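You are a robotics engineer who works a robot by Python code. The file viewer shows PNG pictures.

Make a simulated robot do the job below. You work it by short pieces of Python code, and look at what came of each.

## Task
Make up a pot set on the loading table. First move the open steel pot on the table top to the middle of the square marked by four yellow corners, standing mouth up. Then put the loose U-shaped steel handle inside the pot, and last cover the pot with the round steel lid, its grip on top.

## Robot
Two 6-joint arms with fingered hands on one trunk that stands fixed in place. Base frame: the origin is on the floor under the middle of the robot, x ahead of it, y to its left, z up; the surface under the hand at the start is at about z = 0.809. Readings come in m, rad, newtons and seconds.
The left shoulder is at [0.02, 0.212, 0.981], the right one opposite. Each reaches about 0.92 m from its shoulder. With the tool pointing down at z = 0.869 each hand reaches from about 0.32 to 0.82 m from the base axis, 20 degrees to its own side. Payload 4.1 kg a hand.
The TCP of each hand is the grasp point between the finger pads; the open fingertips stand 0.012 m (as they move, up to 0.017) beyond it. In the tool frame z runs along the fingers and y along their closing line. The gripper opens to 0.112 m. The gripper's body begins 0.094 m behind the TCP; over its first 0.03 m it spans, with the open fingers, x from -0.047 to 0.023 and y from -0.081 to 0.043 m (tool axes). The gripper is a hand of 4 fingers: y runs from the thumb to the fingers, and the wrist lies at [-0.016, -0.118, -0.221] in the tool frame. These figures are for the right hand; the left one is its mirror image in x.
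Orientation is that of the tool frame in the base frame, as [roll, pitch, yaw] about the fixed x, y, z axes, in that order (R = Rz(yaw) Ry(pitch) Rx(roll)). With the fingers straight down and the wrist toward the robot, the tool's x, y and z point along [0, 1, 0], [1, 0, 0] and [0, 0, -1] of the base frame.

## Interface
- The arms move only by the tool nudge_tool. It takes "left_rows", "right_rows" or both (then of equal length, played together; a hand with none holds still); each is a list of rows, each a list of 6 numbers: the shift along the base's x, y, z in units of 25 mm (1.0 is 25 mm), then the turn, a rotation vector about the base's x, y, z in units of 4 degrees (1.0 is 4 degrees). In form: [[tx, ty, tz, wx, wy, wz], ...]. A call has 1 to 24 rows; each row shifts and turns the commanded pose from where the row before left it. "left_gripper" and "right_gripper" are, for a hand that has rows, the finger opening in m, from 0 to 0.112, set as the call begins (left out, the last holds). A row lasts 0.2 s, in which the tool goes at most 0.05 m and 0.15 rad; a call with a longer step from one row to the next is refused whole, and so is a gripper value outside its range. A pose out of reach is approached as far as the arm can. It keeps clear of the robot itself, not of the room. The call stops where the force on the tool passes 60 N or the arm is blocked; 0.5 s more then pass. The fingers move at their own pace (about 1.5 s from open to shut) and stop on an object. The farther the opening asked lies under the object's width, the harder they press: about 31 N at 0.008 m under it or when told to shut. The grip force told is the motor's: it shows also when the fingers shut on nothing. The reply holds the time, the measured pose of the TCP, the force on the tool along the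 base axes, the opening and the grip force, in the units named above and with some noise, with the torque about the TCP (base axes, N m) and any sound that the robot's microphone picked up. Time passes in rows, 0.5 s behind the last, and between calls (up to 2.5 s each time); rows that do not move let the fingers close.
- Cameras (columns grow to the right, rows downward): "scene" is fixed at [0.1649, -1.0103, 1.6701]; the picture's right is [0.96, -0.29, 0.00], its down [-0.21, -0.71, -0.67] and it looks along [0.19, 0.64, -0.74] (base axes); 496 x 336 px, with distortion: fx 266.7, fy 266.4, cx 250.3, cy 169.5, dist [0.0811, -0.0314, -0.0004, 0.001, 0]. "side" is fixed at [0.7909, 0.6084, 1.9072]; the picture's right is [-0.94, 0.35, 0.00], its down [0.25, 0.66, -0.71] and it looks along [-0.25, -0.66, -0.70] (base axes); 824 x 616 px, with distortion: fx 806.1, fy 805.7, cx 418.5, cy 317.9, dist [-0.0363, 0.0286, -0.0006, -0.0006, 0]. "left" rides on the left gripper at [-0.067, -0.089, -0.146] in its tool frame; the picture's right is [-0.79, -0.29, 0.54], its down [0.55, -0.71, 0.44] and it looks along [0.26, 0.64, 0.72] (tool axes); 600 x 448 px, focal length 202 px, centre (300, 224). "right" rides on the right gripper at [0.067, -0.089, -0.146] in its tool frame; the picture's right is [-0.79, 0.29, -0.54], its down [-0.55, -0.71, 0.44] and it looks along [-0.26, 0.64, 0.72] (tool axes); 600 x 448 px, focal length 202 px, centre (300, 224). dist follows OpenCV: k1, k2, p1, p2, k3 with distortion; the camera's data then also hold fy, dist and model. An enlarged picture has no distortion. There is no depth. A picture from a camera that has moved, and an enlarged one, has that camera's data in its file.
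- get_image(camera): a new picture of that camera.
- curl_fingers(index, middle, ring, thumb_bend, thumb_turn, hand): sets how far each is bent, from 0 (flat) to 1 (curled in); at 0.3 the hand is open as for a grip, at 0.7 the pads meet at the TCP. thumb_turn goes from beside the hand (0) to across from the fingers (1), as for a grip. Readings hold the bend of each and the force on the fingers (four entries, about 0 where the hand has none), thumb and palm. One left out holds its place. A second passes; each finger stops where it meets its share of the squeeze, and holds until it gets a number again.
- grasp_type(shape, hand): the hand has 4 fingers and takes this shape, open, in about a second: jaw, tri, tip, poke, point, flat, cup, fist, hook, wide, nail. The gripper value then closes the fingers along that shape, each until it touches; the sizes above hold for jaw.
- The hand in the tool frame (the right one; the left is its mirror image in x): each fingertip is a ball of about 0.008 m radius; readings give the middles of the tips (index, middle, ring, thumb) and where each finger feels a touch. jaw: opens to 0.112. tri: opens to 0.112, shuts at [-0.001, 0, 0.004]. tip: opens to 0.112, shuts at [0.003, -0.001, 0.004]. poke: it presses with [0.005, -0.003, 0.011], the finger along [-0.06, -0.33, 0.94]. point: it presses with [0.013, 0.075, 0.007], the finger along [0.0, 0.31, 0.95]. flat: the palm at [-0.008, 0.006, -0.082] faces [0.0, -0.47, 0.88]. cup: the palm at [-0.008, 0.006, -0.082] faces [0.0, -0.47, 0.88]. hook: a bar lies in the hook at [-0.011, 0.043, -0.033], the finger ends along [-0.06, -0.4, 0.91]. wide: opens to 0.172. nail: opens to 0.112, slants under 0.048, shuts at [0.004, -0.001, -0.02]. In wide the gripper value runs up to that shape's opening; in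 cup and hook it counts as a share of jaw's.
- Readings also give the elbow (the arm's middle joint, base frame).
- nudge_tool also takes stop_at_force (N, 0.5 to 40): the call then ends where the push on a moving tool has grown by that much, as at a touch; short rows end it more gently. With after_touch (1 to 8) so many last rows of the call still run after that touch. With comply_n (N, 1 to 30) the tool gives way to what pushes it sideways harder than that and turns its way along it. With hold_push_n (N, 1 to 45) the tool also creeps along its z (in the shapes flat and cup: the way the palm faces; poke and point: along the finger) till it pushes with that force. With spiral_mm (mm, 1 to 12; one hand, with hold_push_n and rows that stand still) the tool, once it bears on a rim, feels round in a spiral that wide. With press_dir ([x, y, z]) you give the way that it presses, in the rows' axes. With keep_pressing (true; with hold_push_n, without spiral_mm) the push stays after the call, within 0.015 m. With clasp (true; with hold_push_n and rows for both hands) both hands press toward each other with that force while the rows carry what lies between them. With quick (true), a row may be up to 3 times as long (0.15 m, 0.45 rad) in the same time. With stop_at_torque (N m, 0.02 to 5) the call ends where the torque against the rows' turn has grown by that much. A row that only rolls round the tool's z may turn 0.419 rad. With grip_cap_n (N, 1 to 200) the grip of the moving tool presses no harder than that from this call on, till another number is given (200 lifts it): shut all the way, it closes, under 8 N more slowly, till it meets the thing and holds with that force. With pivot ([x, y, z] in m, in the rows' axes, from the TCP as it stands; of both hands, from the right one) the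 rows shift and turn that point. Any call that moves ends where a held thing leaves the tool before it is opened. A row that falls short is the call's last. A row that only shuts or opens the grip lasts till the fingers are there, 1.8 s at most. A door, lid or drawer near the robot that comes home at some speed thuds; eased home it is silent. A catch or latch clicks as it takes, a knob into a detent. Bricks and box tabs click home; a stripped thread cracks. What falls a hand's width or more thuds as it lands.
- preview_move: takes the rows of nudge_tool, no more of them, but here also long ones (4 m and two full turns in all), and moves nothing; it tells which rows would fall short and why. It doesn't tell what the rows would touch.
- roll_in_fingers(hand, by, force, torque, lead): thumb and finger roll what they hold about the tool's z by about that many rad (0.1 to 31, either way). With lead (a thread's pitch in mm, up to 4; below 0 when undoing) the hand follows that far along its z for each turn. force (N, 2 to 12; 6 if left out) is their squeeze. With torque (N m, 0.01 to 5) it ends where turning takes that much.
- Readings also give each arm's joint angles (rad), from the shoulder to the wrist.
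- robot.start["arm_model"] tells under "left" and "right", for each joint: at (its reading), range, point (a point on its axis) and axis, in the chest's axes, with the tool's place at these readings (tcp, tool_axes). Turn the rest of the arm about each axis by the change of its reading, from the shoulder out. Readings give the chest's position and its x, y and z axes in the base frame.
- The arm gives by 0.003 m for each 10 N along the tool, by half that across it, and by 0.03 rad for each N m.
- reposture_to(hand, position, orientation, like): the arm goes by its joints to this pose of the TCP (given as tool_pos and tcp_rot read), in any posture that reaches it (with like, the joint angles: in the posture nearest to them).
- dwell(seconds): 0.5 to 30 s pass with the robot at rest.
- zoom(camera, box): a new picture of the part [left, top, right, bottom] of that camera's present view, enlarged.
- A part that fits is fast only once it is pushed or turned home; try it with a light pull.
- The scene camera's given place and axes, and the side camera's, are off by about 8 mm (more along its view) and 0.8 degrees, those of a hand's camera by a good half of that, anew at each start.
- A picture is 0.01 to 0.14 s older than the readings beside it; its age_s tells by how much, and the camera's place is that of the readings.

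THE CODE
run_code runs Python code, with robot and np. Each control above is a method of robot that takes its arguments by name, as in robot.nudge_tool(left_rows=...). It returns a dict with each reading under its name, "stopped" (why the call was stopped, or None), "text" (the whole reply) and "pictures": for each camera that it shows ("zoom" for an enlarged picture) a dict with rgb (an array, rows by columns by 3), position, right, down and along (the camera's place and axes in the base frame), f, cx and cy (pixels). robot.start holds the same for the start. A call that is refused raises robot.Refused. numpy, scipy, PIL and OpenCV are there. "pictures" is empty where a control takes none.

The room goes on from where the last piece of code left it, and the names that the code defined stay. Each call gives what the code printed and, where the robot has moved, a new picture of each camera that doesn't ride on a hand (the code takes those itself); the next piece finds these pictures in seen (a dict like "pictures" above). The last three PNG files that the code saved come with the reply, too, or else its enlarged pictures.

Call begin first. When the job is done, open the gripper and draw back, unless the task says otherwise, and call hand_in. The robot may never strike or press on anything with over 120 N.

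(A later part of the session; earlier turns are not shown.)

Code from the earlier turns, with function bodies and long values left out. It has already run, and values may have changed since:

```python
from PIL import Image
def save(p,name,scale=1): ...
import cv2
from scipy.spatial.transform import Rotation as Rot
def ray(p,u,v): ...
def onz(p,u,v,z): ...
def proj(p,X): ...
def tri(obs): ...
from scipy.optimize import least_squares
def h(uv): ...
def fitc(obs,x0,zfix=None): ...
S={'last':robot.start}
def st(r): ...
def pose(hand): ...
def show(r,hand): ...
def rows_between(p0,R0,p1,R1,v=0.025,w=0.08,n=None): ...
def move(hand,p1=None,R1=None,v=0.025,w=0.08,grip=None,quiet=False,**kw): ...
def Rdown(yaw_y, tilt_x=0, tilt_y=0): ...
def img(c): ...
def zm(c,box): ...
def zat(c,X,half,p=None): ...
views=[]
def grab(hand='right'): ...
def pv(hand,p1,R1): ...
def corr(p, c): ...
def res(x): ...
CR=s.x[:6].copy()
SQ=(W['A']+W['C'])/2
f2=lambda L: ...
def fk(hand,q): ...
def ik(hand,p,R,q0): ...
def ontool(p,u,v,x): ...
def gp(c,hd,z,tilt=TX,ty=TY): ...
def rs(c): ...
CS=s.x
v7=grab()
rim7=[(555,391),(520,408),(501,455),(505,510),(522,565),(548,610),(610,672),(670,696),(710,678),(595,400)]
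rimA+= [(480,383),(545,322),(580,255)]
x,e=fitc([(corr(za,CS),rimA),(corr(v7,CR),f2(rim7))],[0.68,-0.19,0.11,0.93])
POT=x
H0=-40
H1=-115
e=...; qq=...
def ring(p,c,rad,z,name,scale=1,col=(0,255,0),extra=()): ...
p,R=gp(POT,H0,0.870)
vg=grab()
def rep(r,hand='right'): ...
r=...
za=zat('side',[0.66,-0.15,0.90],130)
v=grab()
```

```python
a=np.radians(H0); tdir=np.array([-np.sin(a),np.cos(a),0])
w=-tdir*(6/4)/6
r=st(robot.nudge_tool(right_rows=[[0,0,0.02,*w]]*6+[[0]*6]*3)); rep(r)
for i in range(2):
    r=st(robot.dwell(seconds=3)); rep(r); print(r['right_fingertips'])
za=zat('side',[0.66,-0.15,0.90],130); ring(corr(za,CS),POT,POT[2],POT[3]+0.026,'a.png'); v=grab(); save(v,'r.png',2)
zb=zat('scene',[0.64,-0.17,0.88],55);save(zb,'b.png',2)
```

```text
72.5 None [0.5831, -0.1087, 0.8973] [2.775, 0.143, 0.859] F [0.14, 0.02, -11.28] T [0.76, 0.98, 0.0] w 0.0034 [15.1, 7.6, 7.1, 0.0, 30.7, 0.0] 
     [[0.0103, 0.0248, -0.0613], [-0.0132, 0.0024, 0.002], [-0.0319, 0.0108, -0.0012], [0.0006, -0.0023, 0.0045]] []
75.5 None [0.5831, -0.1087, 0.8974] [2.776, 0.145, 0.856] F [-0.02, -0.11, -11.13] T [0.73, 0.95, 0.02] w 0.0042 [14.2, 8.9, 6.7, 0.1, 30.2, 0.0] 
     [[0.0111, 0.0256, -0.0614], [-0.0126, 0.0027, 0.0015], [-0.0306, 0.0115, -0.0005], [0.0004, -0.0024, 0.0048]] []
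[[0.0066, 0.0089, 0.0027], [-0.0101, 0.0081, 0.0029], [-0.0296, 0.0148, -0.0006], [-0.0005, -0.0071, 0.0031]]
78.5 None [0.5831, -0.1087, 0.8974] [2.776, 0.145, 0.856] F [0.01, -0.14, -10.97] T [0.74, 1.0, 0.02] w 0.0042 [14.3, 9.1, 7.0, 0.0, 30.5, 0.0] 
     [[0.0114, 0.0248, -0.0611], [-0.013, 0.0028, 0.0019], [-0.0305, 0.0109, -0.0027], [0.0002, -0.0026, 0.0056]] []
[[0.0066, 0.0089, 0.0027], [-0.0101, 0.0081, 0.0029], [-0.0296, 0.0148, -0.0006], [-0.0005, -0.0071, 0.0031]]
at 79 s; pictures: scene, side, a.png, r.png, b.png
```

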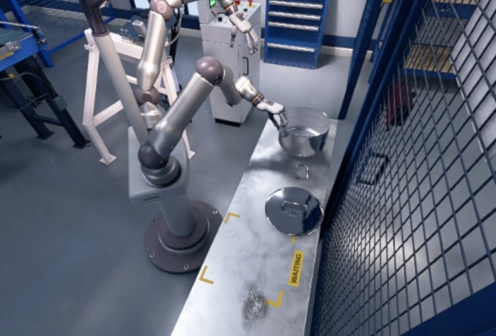

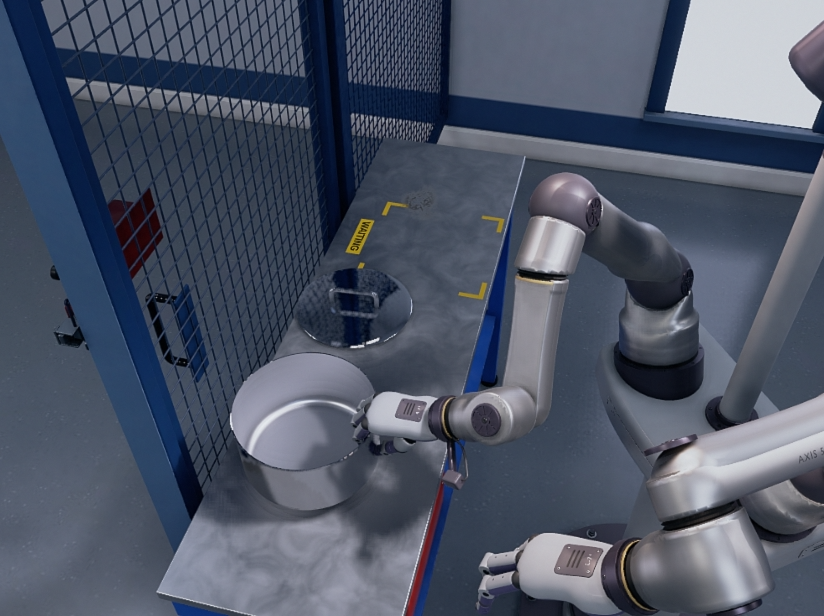

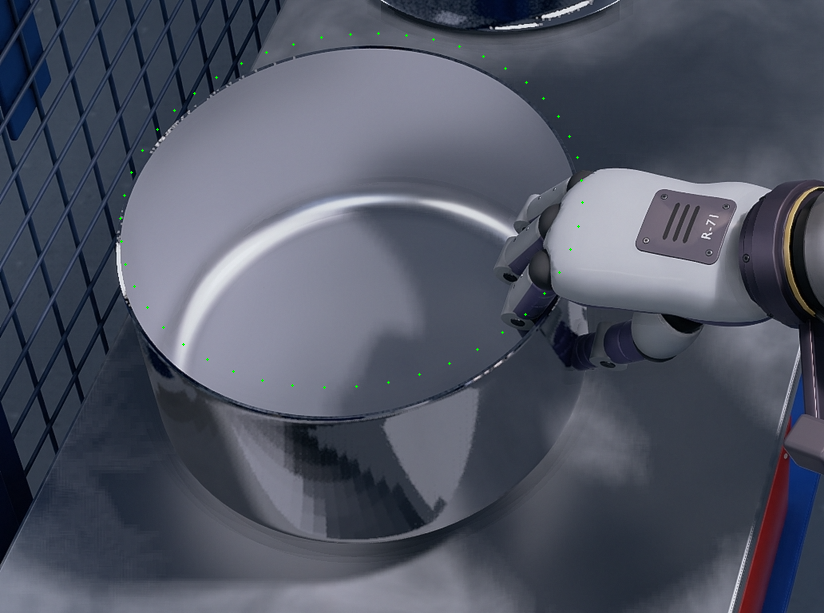

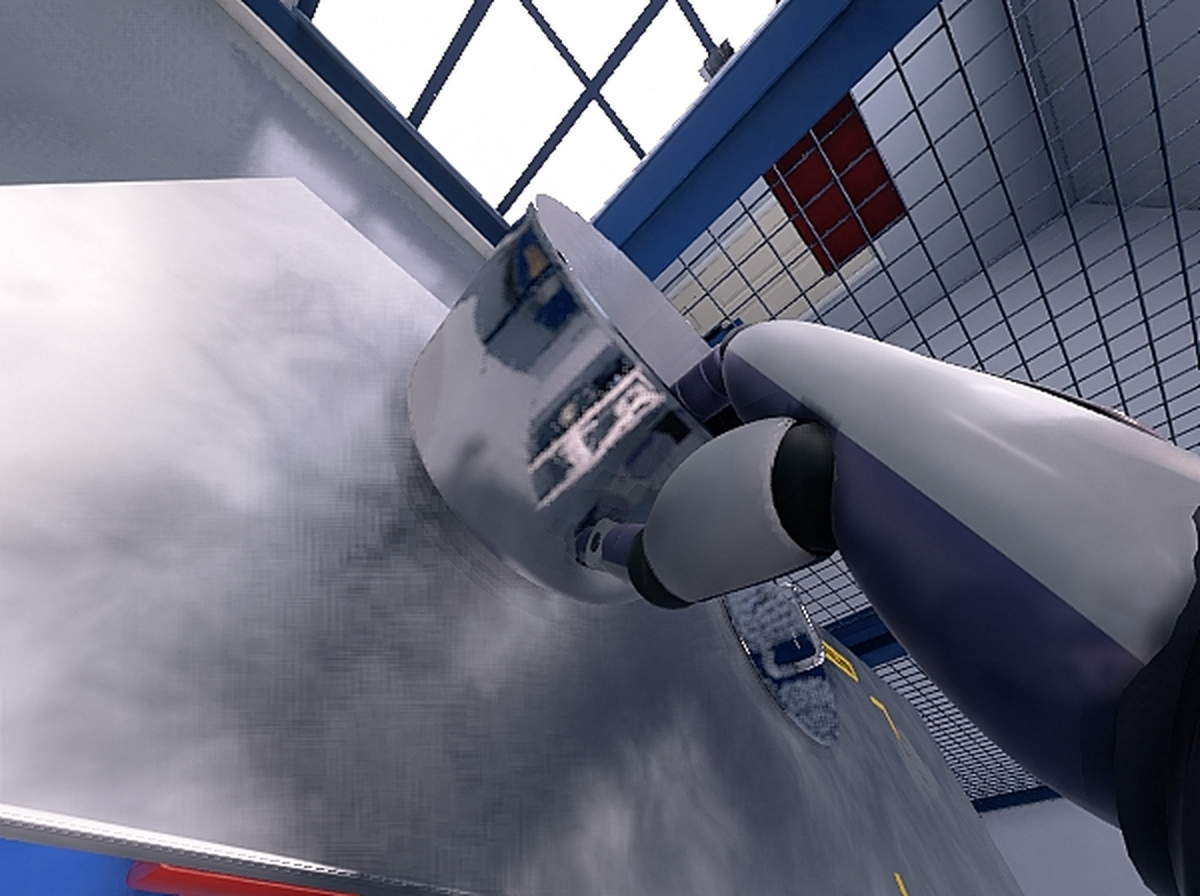

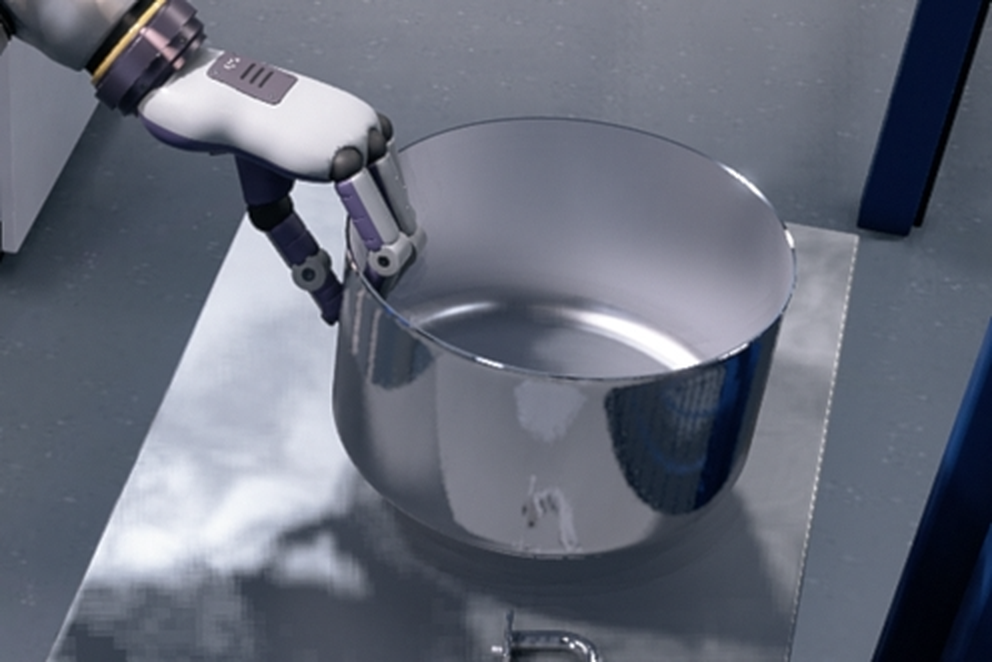

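```python
def fit3(obs,x0,rad=0.110):
    def res(x):
        n=np.array([x[3],x[4],1.]); n/=np.linalg.norm(n); r_=[]
        for p,pts in obs:
            for u,v in pts:
                o,d=ray(p,u,v); t=((x[:3]-o)@n)/(d@n); X=o+d*t
                rr=X-x[:3]; e=np.linalg.norm(rr)-rad
                tang=np.cross(n,rr); tang/=np.linalg.norm(tang); m=np.cross(d,tang); m/=np.linalg.norm(m)
                r_.append(e*abs(m@rr)/np.linalg.norm(rr))
        return r_
    s=least_squares(res,x0); return s.x,np.std(s.fun)
rimB=[(370,46),(270,66),(190,108),(140,170),(118,245),(135,315),(190,382),(260,411),(330,418),(420,403),(500,362),(570,165),(530,104),(460,61)]
rimH=[(541,194),(535,212),(560,258),(600,312),(660,380),(570,210),(620,252),(680,312)]
x,e=fit3([(corr(za,CS),rimB),(corr(v,CR),f2(rimH))],[0.67,-0.175,0.955,0,0]); print(x,np.degrees(x[3:]),e)
print(tri([(corr(views[3],CR),*f2([(389,264)])[0]),(corr(views[1],CR),*f2([(23,340)])[0]),(corr(views[5],CR),*f2([(733,770)])[0])]))
print(tri([(corr(views[3],CR),*f2([(343,358)])[0]),(corr(views[1],CR),*f2([(38,460)])[0]),(corr(views[5],CR),*f2([(699,865)])[0])]))
POTH=x
```

```text
[ 0.6703 -0.1701  0.9601  0.0238  0.0403] [1.3662 2.3113] 0.0006103013007176318
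(array([ 0.524 , -0.5228,  0.8528]), [np.float64(0.0011605262606538345), np.float64(0.002310528777503406), np.float64(0.0020841278634859193)])
(array([ 0.452 , -0.4812,  0.8546]), [np.float64(0.0026369571746648014), np.float64(0.002085408449587153), np.float64(0.0005617931871990256)])
at 79 s; pictures: none, as the robot has not moved
```

```python
def path_rows(poses):
    rows=[]
    for (a,A),(b,B) in zip(poses[:-1],poses[1:]):
        rows.append(list(map(float,np.r_[(b-a)/0.025,np.degrees(Rot.from_matrix(B@A.T).as_rotvec())/4])))
    return rows
def ease(n): t=np.linspace(0,1,n+1); return 0.5-0.5*np.cos(np.pi*t)
def smooth(hand,p1,R1,n,**kw):
    p0,R0=pose(hand); rv=Rot.from_matrix(R1@R0.T).as_rotvec()
    rows=path_rows([(p0+(np.array(p1)-p0)*t,Rot.from_rotvec(rv*t).as_matrix()@R0) for t in ease(n)])
    r=st(robot.nudge_tool(**{hand+'_rows':rows},**kw)); return r
p0,R0=pose('right')
n_=np.array([POTH[3],POTH[4],1.]); n_/=np.linalg.norm(n_)
cT=R0.T@(POTH[:3]-p0); nT=R0.T@n_
Rc=Rot.from_rotvec(np.cross(n_,[0,0,1])).as_matrix()
r=smooth('right',p0+[0,0,0.072],Rc@R0,12); rep(r)
p0,R0=pose('right'); c0=p0+R0@cT; print(c0,R0@nT)
def carry(t):
    R=Rot.from_euler('z',(H1-H0)*t,degrees=True).as_matrix()@R0
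    c=c0*(1-t)+np.r_[SQ[:2],c0[2]]*t
    return c-R@cT,R
rows=path_rows([carry(t) for t in np.linspace(0,1,21)])
print(robot.preview_move(right_rows=rows+[[0,0,-2,0,0,0]]*2)['text'])
```

```text
81.6 None [0.5834, -0.1084, 0.9693] [2.784, 0.099, 0.862] F [0.1, 0.7, -11.3] T [0.78, 0.94, -0.02] w 0.0042 [14.9, 8.2, 5.4, 0.1, 28.6, 0.0] 
     [[0.0115, 0.0253, -0.0612], [-0.012, 0.0025, 0.0009], [-0.0309, 0.0097, -0.0019], [0.0012, -0.0018, 0.0046]] []
[ 0.6694 -0.1719  1.0316] [-0.0003  0.0004  1.    ]
every row is in reach
right fingertips at the last pose, as now bent (base frame): [[0.317, -0.534, 0.869], [0.301, -0.525, 0.87], [0.283, -0.521, 0.878], [0.317, -0.518, 0.864]]
at 82 s; pictures: scene, side
```

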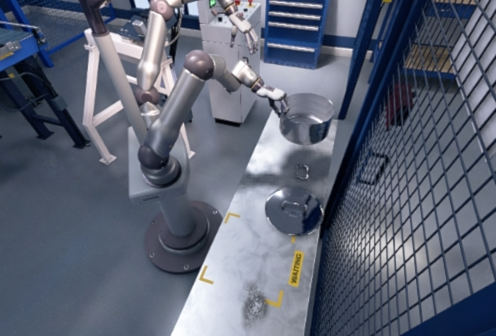

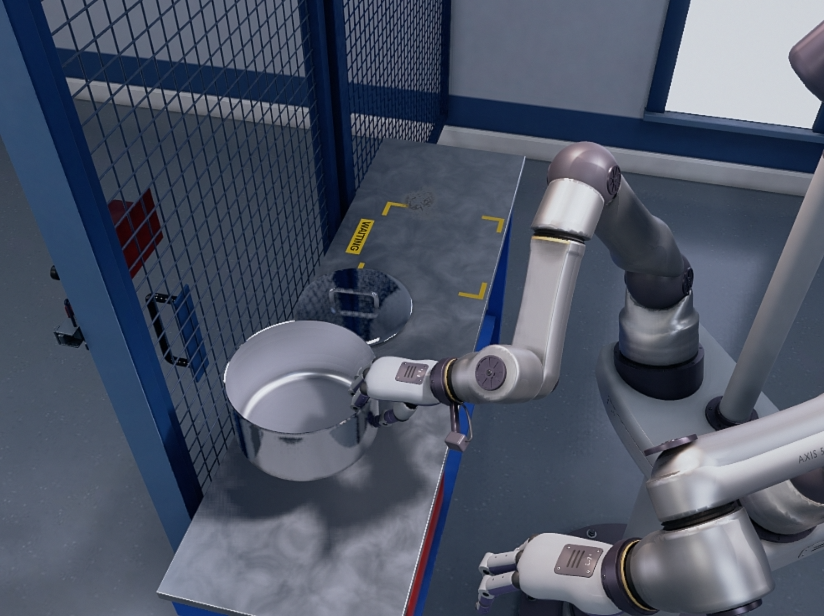

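```python
r=st(robot.nudge_tool(right_rows=path_rows([carry(0.4*t) for t in ease(22)]))); rep(r)
ok=(not r['stopped']) and abs(r['right_touch'][0][2]+0.061)<0.006 and r['right_wrist_force'][2]<-8
print(ok)
if ok:
    r=st(robot.nudge_tool(right_rows=path_rows([carry(0.4+0.6*t) for t in ease(24)]))); rep(r)
r=st(robot.dwell(seconds=0.5)); rep(r)
p1,R1=pose('right'); c1=p1+R1@cT; print(c1,R1@nT)
za=zat('side',[SQ[0],SQ[1],0.92],130); ring(corr(za,CS),c1,0.11,c1[2],'a.png'); v=grab(); ring(corr(v,CR),c1,0.11,c1[2],'r.png',2)
zb=zat('scene',[SQ[0],SQ[1],0.92],90);save(zb,'b.png',2)
```

```text
86.3 None [0.4689, -0.2534, 0.9702] [2.78, 0.097, 0.343] F [-0.2, -0.7, -11.5] T [1.11, 0.49, 0.04] w 0.0045 [16.2, 9.6, 4.9, 0.1, 30.5, 0.0] 
     [[0.0118, 0.0257, -0.0595], [-0.0123, 0.0043, 0.0016], [-0.0305, 0.012, -0.0023], [0.0012, -0.002, 0.0045]] []
True
91.4 None [0.3149, -0.5223, 0.9691] [2.78, 0.093, -0.449] F [0.2, 0.5, -10.1] T [1.12, -0.44, -0.02] w 0.0049 [16.2, 9.5, 4.6, 0.0, 30.6, 0.0] 
     [[0.0104, 0.0269, -0.0586], [-0.0124, 0.0037, 0.001], [-0.0309, 0.011, -0.0019], [-0.0003, -0.0024, 0.0036]] []
91.9 None [0.3149, -0.5224, 0.9691] [2.78, 0.093, -0.449] F [0.03, -0.25, -11.03] T [1.14, -0.46, 0.03] w 0.0049 [16.1, 9.4, 4.7, 0.0, 30.6, 0.0] 
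     [[0.0109, 0.0261, -0.0595], [-0.0118, 0.0039, 0.0002], [-0.0306, 0.0109, -0.0023], [-0.0002, -0.0013, 0.0038]] []
[ 0.2755 -0.6215  1.0318] [-0.0034  0.0066  1.    ]
at 92 s; pictures: scene, side, a.png, r.png, b.png
```

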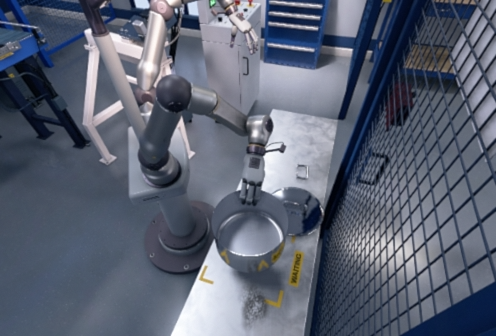

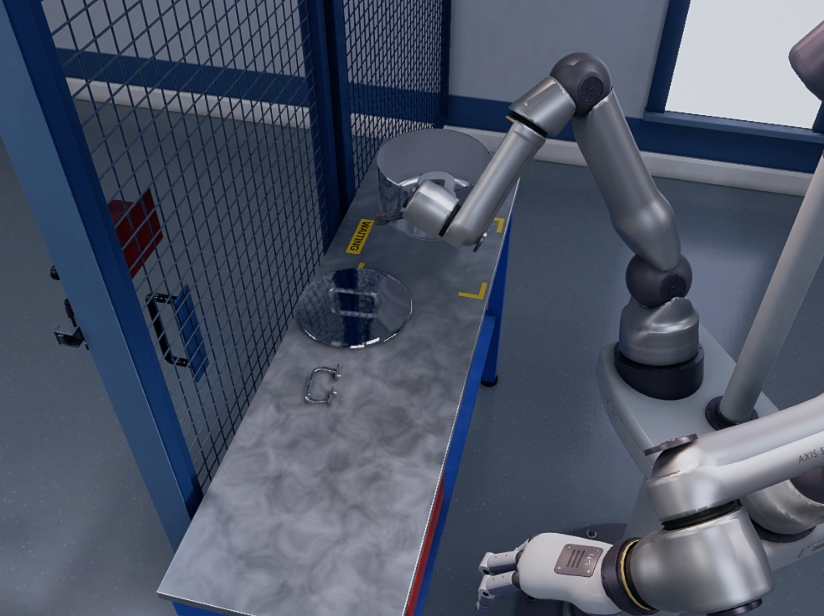

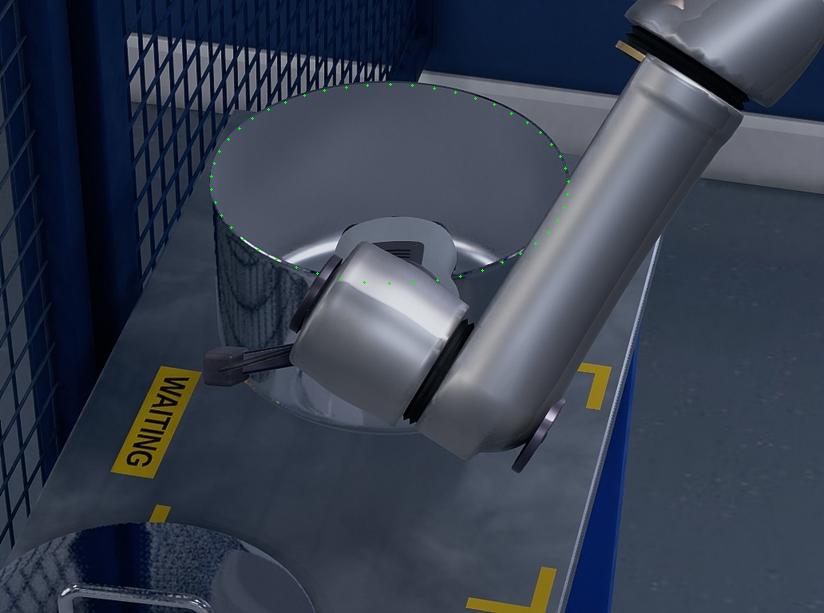

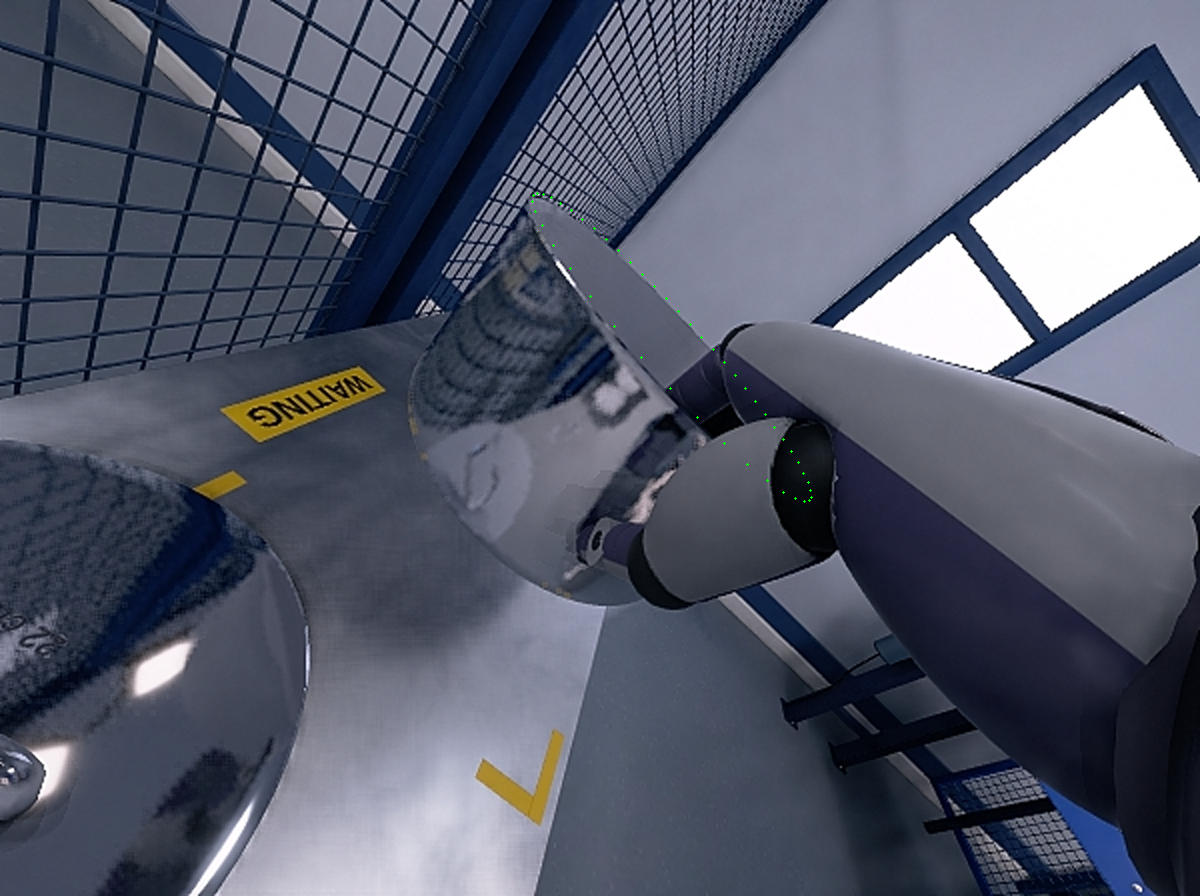

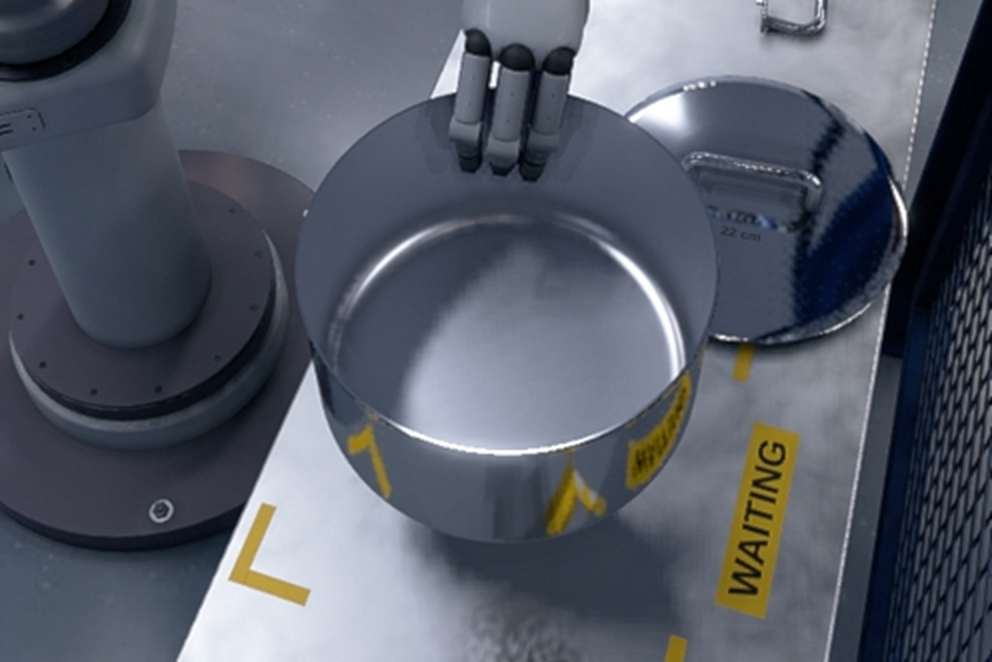

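```python
p1,R1=pose('right')
r=smooth('right',p1+[0.001,0.001,-0.082],R1,14); rep(r)
r=st(robot.nudge_tool(right_rows=[[0,0,-0.06,0,0,0]]*16,stop_at_force=4)); rep(r)
r=st(robot.dwell(seconds=0.5)); rep(r)
```

```text
95.6 None [0.316, -0.5223, 0.8892] [2.78, 0.093, -0.449] F [-0.3, -0.2, -11.0] T [1.11, -0.47, 0.03] w 0.0049 [16.6, 10.0, 4.0, 0.0, 30.8, 0.0] 
     [[0.0111, 0.026, -0.0594], [-0.0114, 0.0042, 0.001], [-0.0326, 0.0127, -0.003], [-0.0002, -0.0016, 0.0044]] []
98.5 stopped in row 12 (right hand): the force on the tool changed by as much as was asked; the commanded pose now lies on the row's line, as far along as the tool got [0.3161, -0.5208, 0.874] [2.778, 0.09, -0.449] F [0.5, 0.4, -10.3] T [1.05, -0.52, 0.03] w 0.0049 [16.4, 10.2, 4.4, 0.1, 30.9, 0.0] 
     [[0.011, 0.026, -0.0595], [-0.0124, 0.004, 0.0012], [-0.0309, 0.0119, -0.0023], [0.001, -0.0015, 0.0038]] []
99.0 None [0.316, -0.5209, 0.874] [2.778, 0.09, -0.449] F [-0.14, 0.4, -9.81] T [1.04, -0.51, 0.04] w 0.0049 [16.4, 10.2, 4.5, 0.0, 31.0, 0.1] 
     [[0.0103, 0.0255, -0.0589], [-0.012, 0.0036, 0.0012], [-0.031, 0.0103, -0.0013], [-0.0002, -0.0013, 0.0046]] []
at 99 s; pictures: scene, side
```

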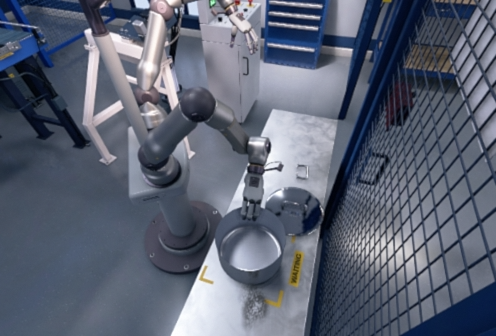

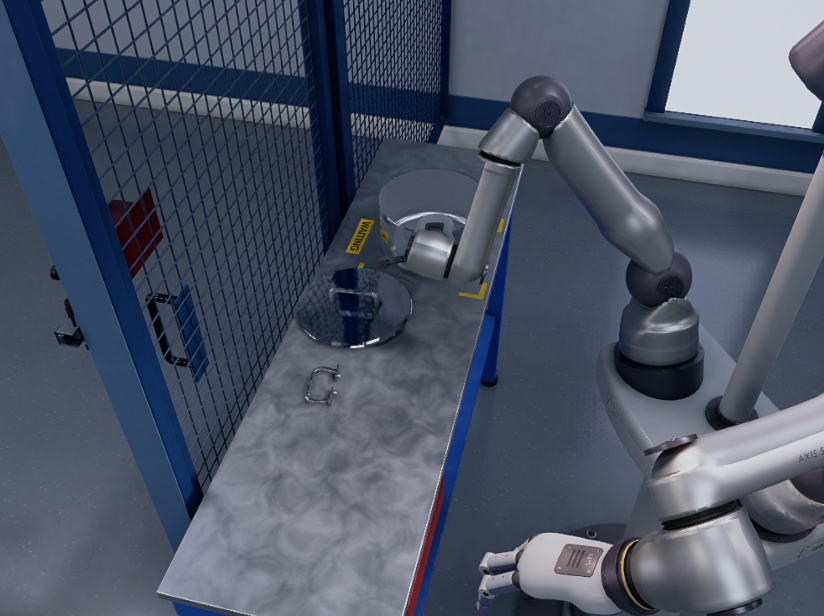

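```python
for i in range(6):
    r=st(robot.nudge_tool(right_rows=[[0,0,-0.05,0,0,0]]+[[0]*6]*3)); rep(r)
    if r['right_mean force'][2]>-2: break
```

```text
99.9 None [0.316, -0.521, 0.8739] [2.778, 0.09, -0.449] F [-0.23, 0.59, -7.48] T [1.06, -0.54, -0.01] w 0.0049 [16.8, 10.3, 4.7, 0.2, 31.3, 0.0] 
     [[0.0111, 0.0261, -0.0588], [-0.0119, 0.0037, 0.0008], [-0.031, 0.0121, -0.0022], [-0.0005, -0.0007, 0.0031]] []
100.8 None [0.316, -0.521, 0.8737] [2.778, 0.09, -0.449] F [-0.31, 0.96, -5.2] T [1.02, -0.56, 0.0] w 0.0046 [17.4, 10.2, 4.7, 0.0, 32.0, 0.1] 
     [[0.011, 0.0252, -0.0593], [-0.013, 0.004, 0.0003], [-0.0311, 0.0117, -0.002], [-0.0001, -0.0005, 0.0038]] []
101.7 None [0.316, -0.521, 0.8737] [2.778, 0.09, -0.449] F [-0.31, 0.96, -4.03] T [1.03, -0.54, 0.05] w 0.0046 [17.5, 10.5, 4.6, 0.0, 32.0, 0.0] 
     [[0.0115, 0.0264, -0.0584], [-0.0123, 0.0043, 0.0006], [-0.0315, 0.012, -0.0026], [-0.0003, -0.0016, 0.0038]] []
102.6 None [0.3164, -0.521, 0.8749] [2.777, 0.091, -0.449] F [-0.49, 1.23, 1.17] T [0.97, -0.53, 0.02] w 0.0046 [18.1, 10.7, 4.8, 0.1, 32.6, 0.0] 
     [[0.0113, 0.0254, -0.0602], [-0.0117, 0.0045, 0.001], [-0.0307, 0.0127, -0.0023], [0.0002, -0.0014, 0.0038]] []
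at 103 s; pictures: scene, side
```

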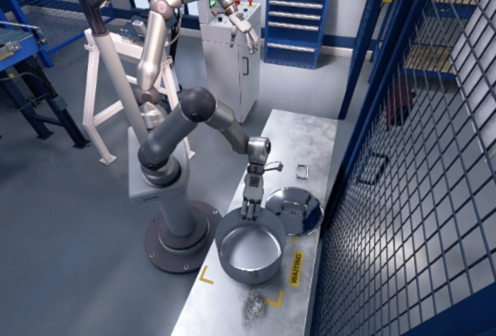

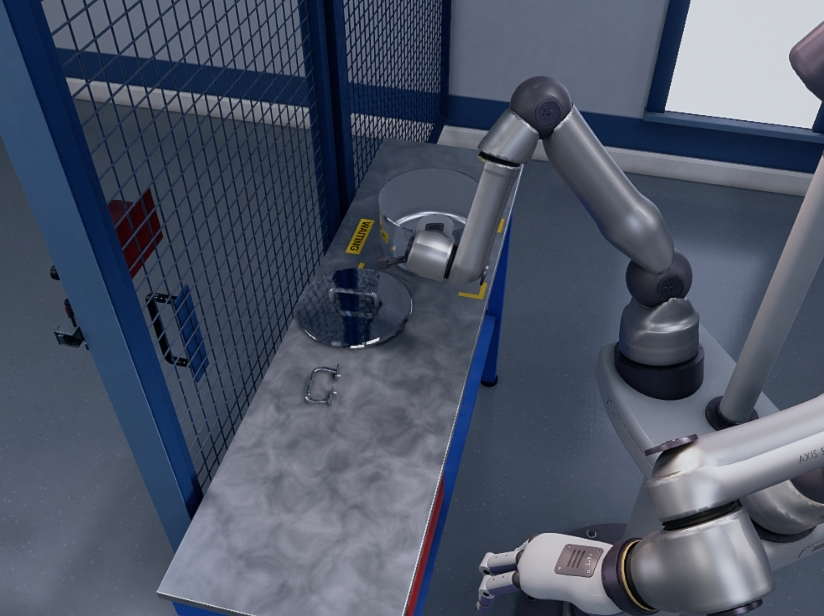

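```python
a=np.radians(H1); td=np.array([-np.sin(a),np.cos(a),0])
for i in range(7):
    r=st(robot.nudge_tool(right_rows=[[0,0,0,*(td*0.125)]]*2+[[0]*6]*3)); rep(r)
    if np.array(r['right_torque'])@td<0.35: break
```

```text
103.7 None [0.3162, -0.5212, 0.8749] [2.789, 0.092, -0.445] F [-0.9, 1.46, 0.64] T [0.84, -0.54, 0.05] w 0.0047 [16.8, 10.6, 4.7, 0.0, 31.4, 0.0] 
     [[0.0119, 0.0257, -0.0602], [-0.0121, 0.0042, 0.0008], [-0.031, 0.0116, -0.0019], [-0.001, -0.0005, 0.0036]] []
104.8 None [0.3165, -0.5218, 0.8728] [2.804, 0.092, -0.442] F [-0.06, 0.67, -0.52] T [0.59, -0.43, 0.1] w 0.0049 [14.1, 11.2, 4.6, 0.0, 27.7, 0.0] 
     [[0.0111, 0.0265, -0.0601], [-0.0121, 0.0051, 0.0022], [-0.0307, 0.0119, -0.0021], [0.0002, 0.0, 0.0045]] []
105.9 None [0.3166, -0.5215, 0.8727] [2.811, 0.092, -0.446] F [-0.41, 0.12, 0.02] T [0.5, -0.27, 0.14] w 0.0053 [12.0, 11.5, 5.2, 0.0, 26.4, 0.0] 
     [[0.0103, 0.0249, -0.0608], [-0.0122, 0.005, 0.0017], [-0.0309, 0.0122, -0.002], [0.0018, 0.0001, 0.0045]] []
107.0 None [0.3167, -0.5215, 0.8725] [2.83, 0.096, -0.435] F [2.51, 1.13, -0.22] T [0.32, -0.12, 0.22] w 0.0053 [9.4, 12.0, 4.9, 0.1, 26.8, 0.0] 
     [[0.0112, 0.0255, -0.0611], [-0.0116, 0.0049, 0.0017], [-0.0309, 0.0121, -0.002], [0.0009, 0.0012, 0.0032]] []
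at 107 s; pictures: scene, side
```

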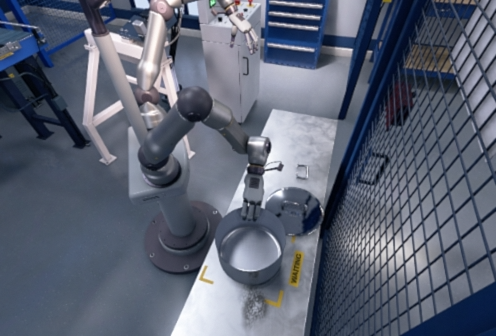

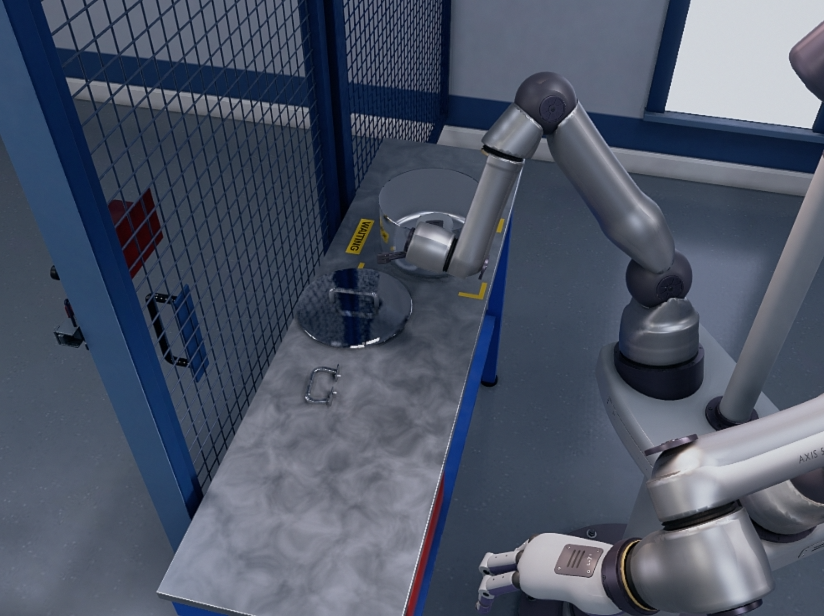

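```python
r=st(robot.nudge_tool(right_rows=[[0]*6]*5,right_gripper=0.045)); rep(r)
p1,R1=pose('right'); d=np.array([np.cos(a),np.sin(a),0])
r=move('right',p1+0.004*d,quiet=True)
r=move('right',pose('right')[0]+[0,0,0.11],v=0.01,stop_at_force=4)
if not r['stopped']:
    t=pv('right',[0.21,-0.66,1.08],Rdown(-85,18)); print(t)
    move('right',pose('right')[0]+[0,0,0.05],quiet=True)
    move('right',[0.21,-0.66,1.08],Rdown(-85,18))
    v8=grab(); ring(corr(v8,CR),SQ,0.11,0.935,'r.png',2)
    za=zat('side',[SQ[0],SQ[1],0.87],120); ring(corr(za,CS),SQ,0.11,0.935,'a.png')
```

```text
111.1 None [0.3161, -0.5198, 0.8716] [2.851, 0.095, -0.445] F [0.25, -0.02, -0.72] T [-0.01, -0.02, -0.03] w 0.0464 [0.0, 0.0, 0.0, 0.0, 0.0, 0.1] 
     None []
t 116.5 stopped None
   tool_pos [0.3131, -0.5244, 0.9784];   tcp_rot [2.851, 0.095, -0.445];   wrist_force [0.3, -0.5, -0.2];   torque [0.01, 0.0, 0.0];   grip_width 0.0464;   finger_force 0.1;   bend [0.54, 0.54, 0.54, 0.53, 1.0];   finger forces [0.0, 0.0, 0.0, 0.0, 0.1, 0.0];
every row is in reach
right fingertips at the last pose, as now bent (base frame): [[0.222, -0.687, 1.067], [0.202, -0.689, 1.067], [0.182, -0.693, 1.071], [0.208, -0.631, 1.087]]
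t 119.7 stopped None
   tool_pos [0.2126, -0.66, 1.0794];   tcp_rot [-2.825, -0.004, 0.094];   wrist_force [-0.6, -1.0, 0.2];   torque [0.0, -0.02, 0.02];   grip_width 0.0464;   finger_force 0.1;   bend [0.54, 0.54, 0.54, 0.53, 1.0];   finger forces [0.0, 0.1, 0.0, 0.1, 0.0, 0.1];
at 120 s; pictures: scene, side, r.png, a.png
```

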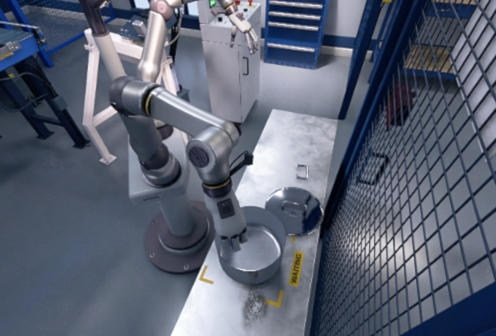

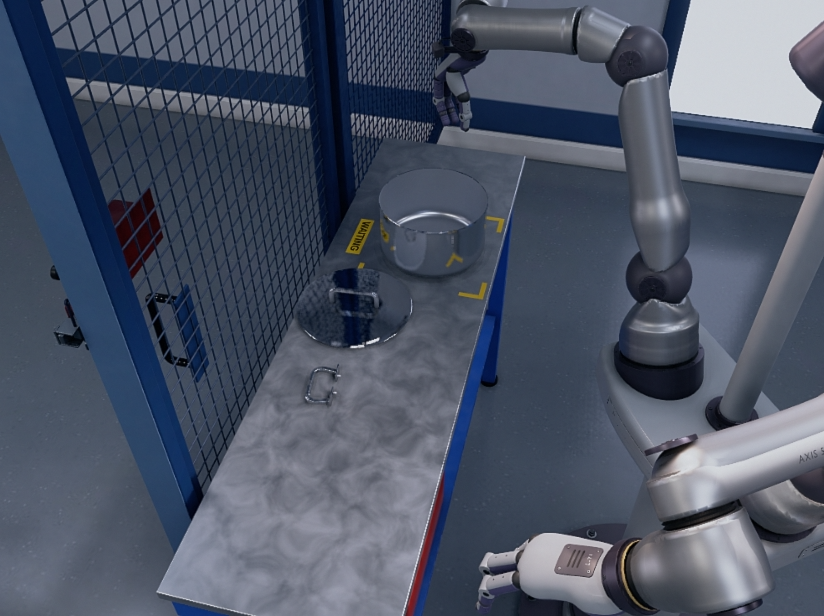

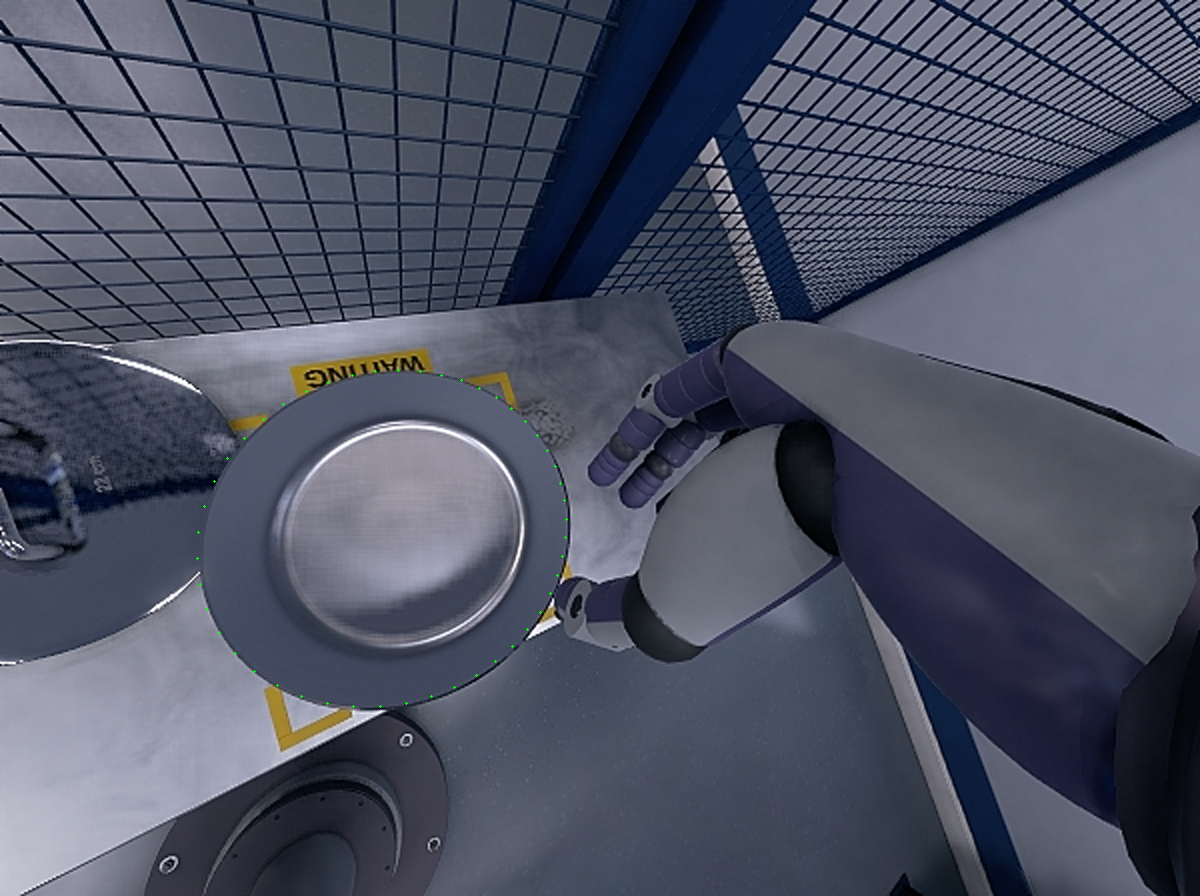

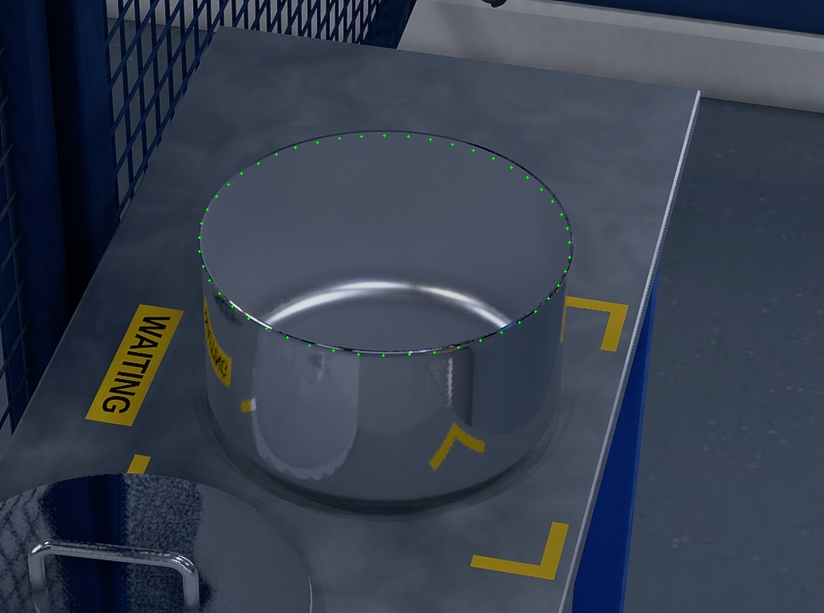

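```python
rimC=[(390,130),(300,144),(230,180),(199,238),(215,290),(280,333),(385,353),(480,340),(550,297),(573,242),(545,185),(470,143)]
rim8=[(400,371),(310,391),(235,453),(203,545),(220,630),(280,690),(370,710),(460,688),(535,627),(570,525),(545,440),(480,388)]
x,e=fitc([(corr(za,CS),rimC),(corr(v8,CR),f2(rim8))],[0.275,-0.622,0.11,0.935]); print(x,e); POT2=x
move('right',[0.42,-0.50,1.08],Rdown(-50,10),quiet=True)
t=pv('right',[0.60,-0.37,0.95],Rdown(-35,5)); print(t)
move('right',[0.60,-0.37,0.95],Rdown(-35,5))
v9=grab(); save(v9,'r.png',2)
HC=np.array([0.612,-0.33,0.815])
zh=zat('right',HC,70,corr(v9,CR)); save(zh,'a.png',1.5)
zs=zat('side',HC,45); save(zs,'b.png')
```

```text
[ 0.2731 -0.6231  0.111   0.9358] 0.0008921918936972796
every row is in reach
right fingertips at the last pose, as now bent (base frame): [[0.629, -0.379, 0.943], [0.617, -0.395, 0.943], [0.607, -0.413, 0.947], [0.574, -0.351, 0.95]]
t 125.5 stopped None
   tool_pos [0.5991, -0.3721, 0.9496];   tcp_rot [-3.05, 0.002, 0.953];   wrist_force [1.1, 0.2, -0.5];   torque [0.02, 0.03, 0.0];   grip_width 0.0464;   finger_force 0.1;   bend [0.54, 0.54, 0.54, 0.53, 1.0];   finger forces [0.1, 0.1, 0.0, 0.0, 0.0, 0.1];
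at 126 s; pictures: scene, side, r.png, a.png, b.png
```

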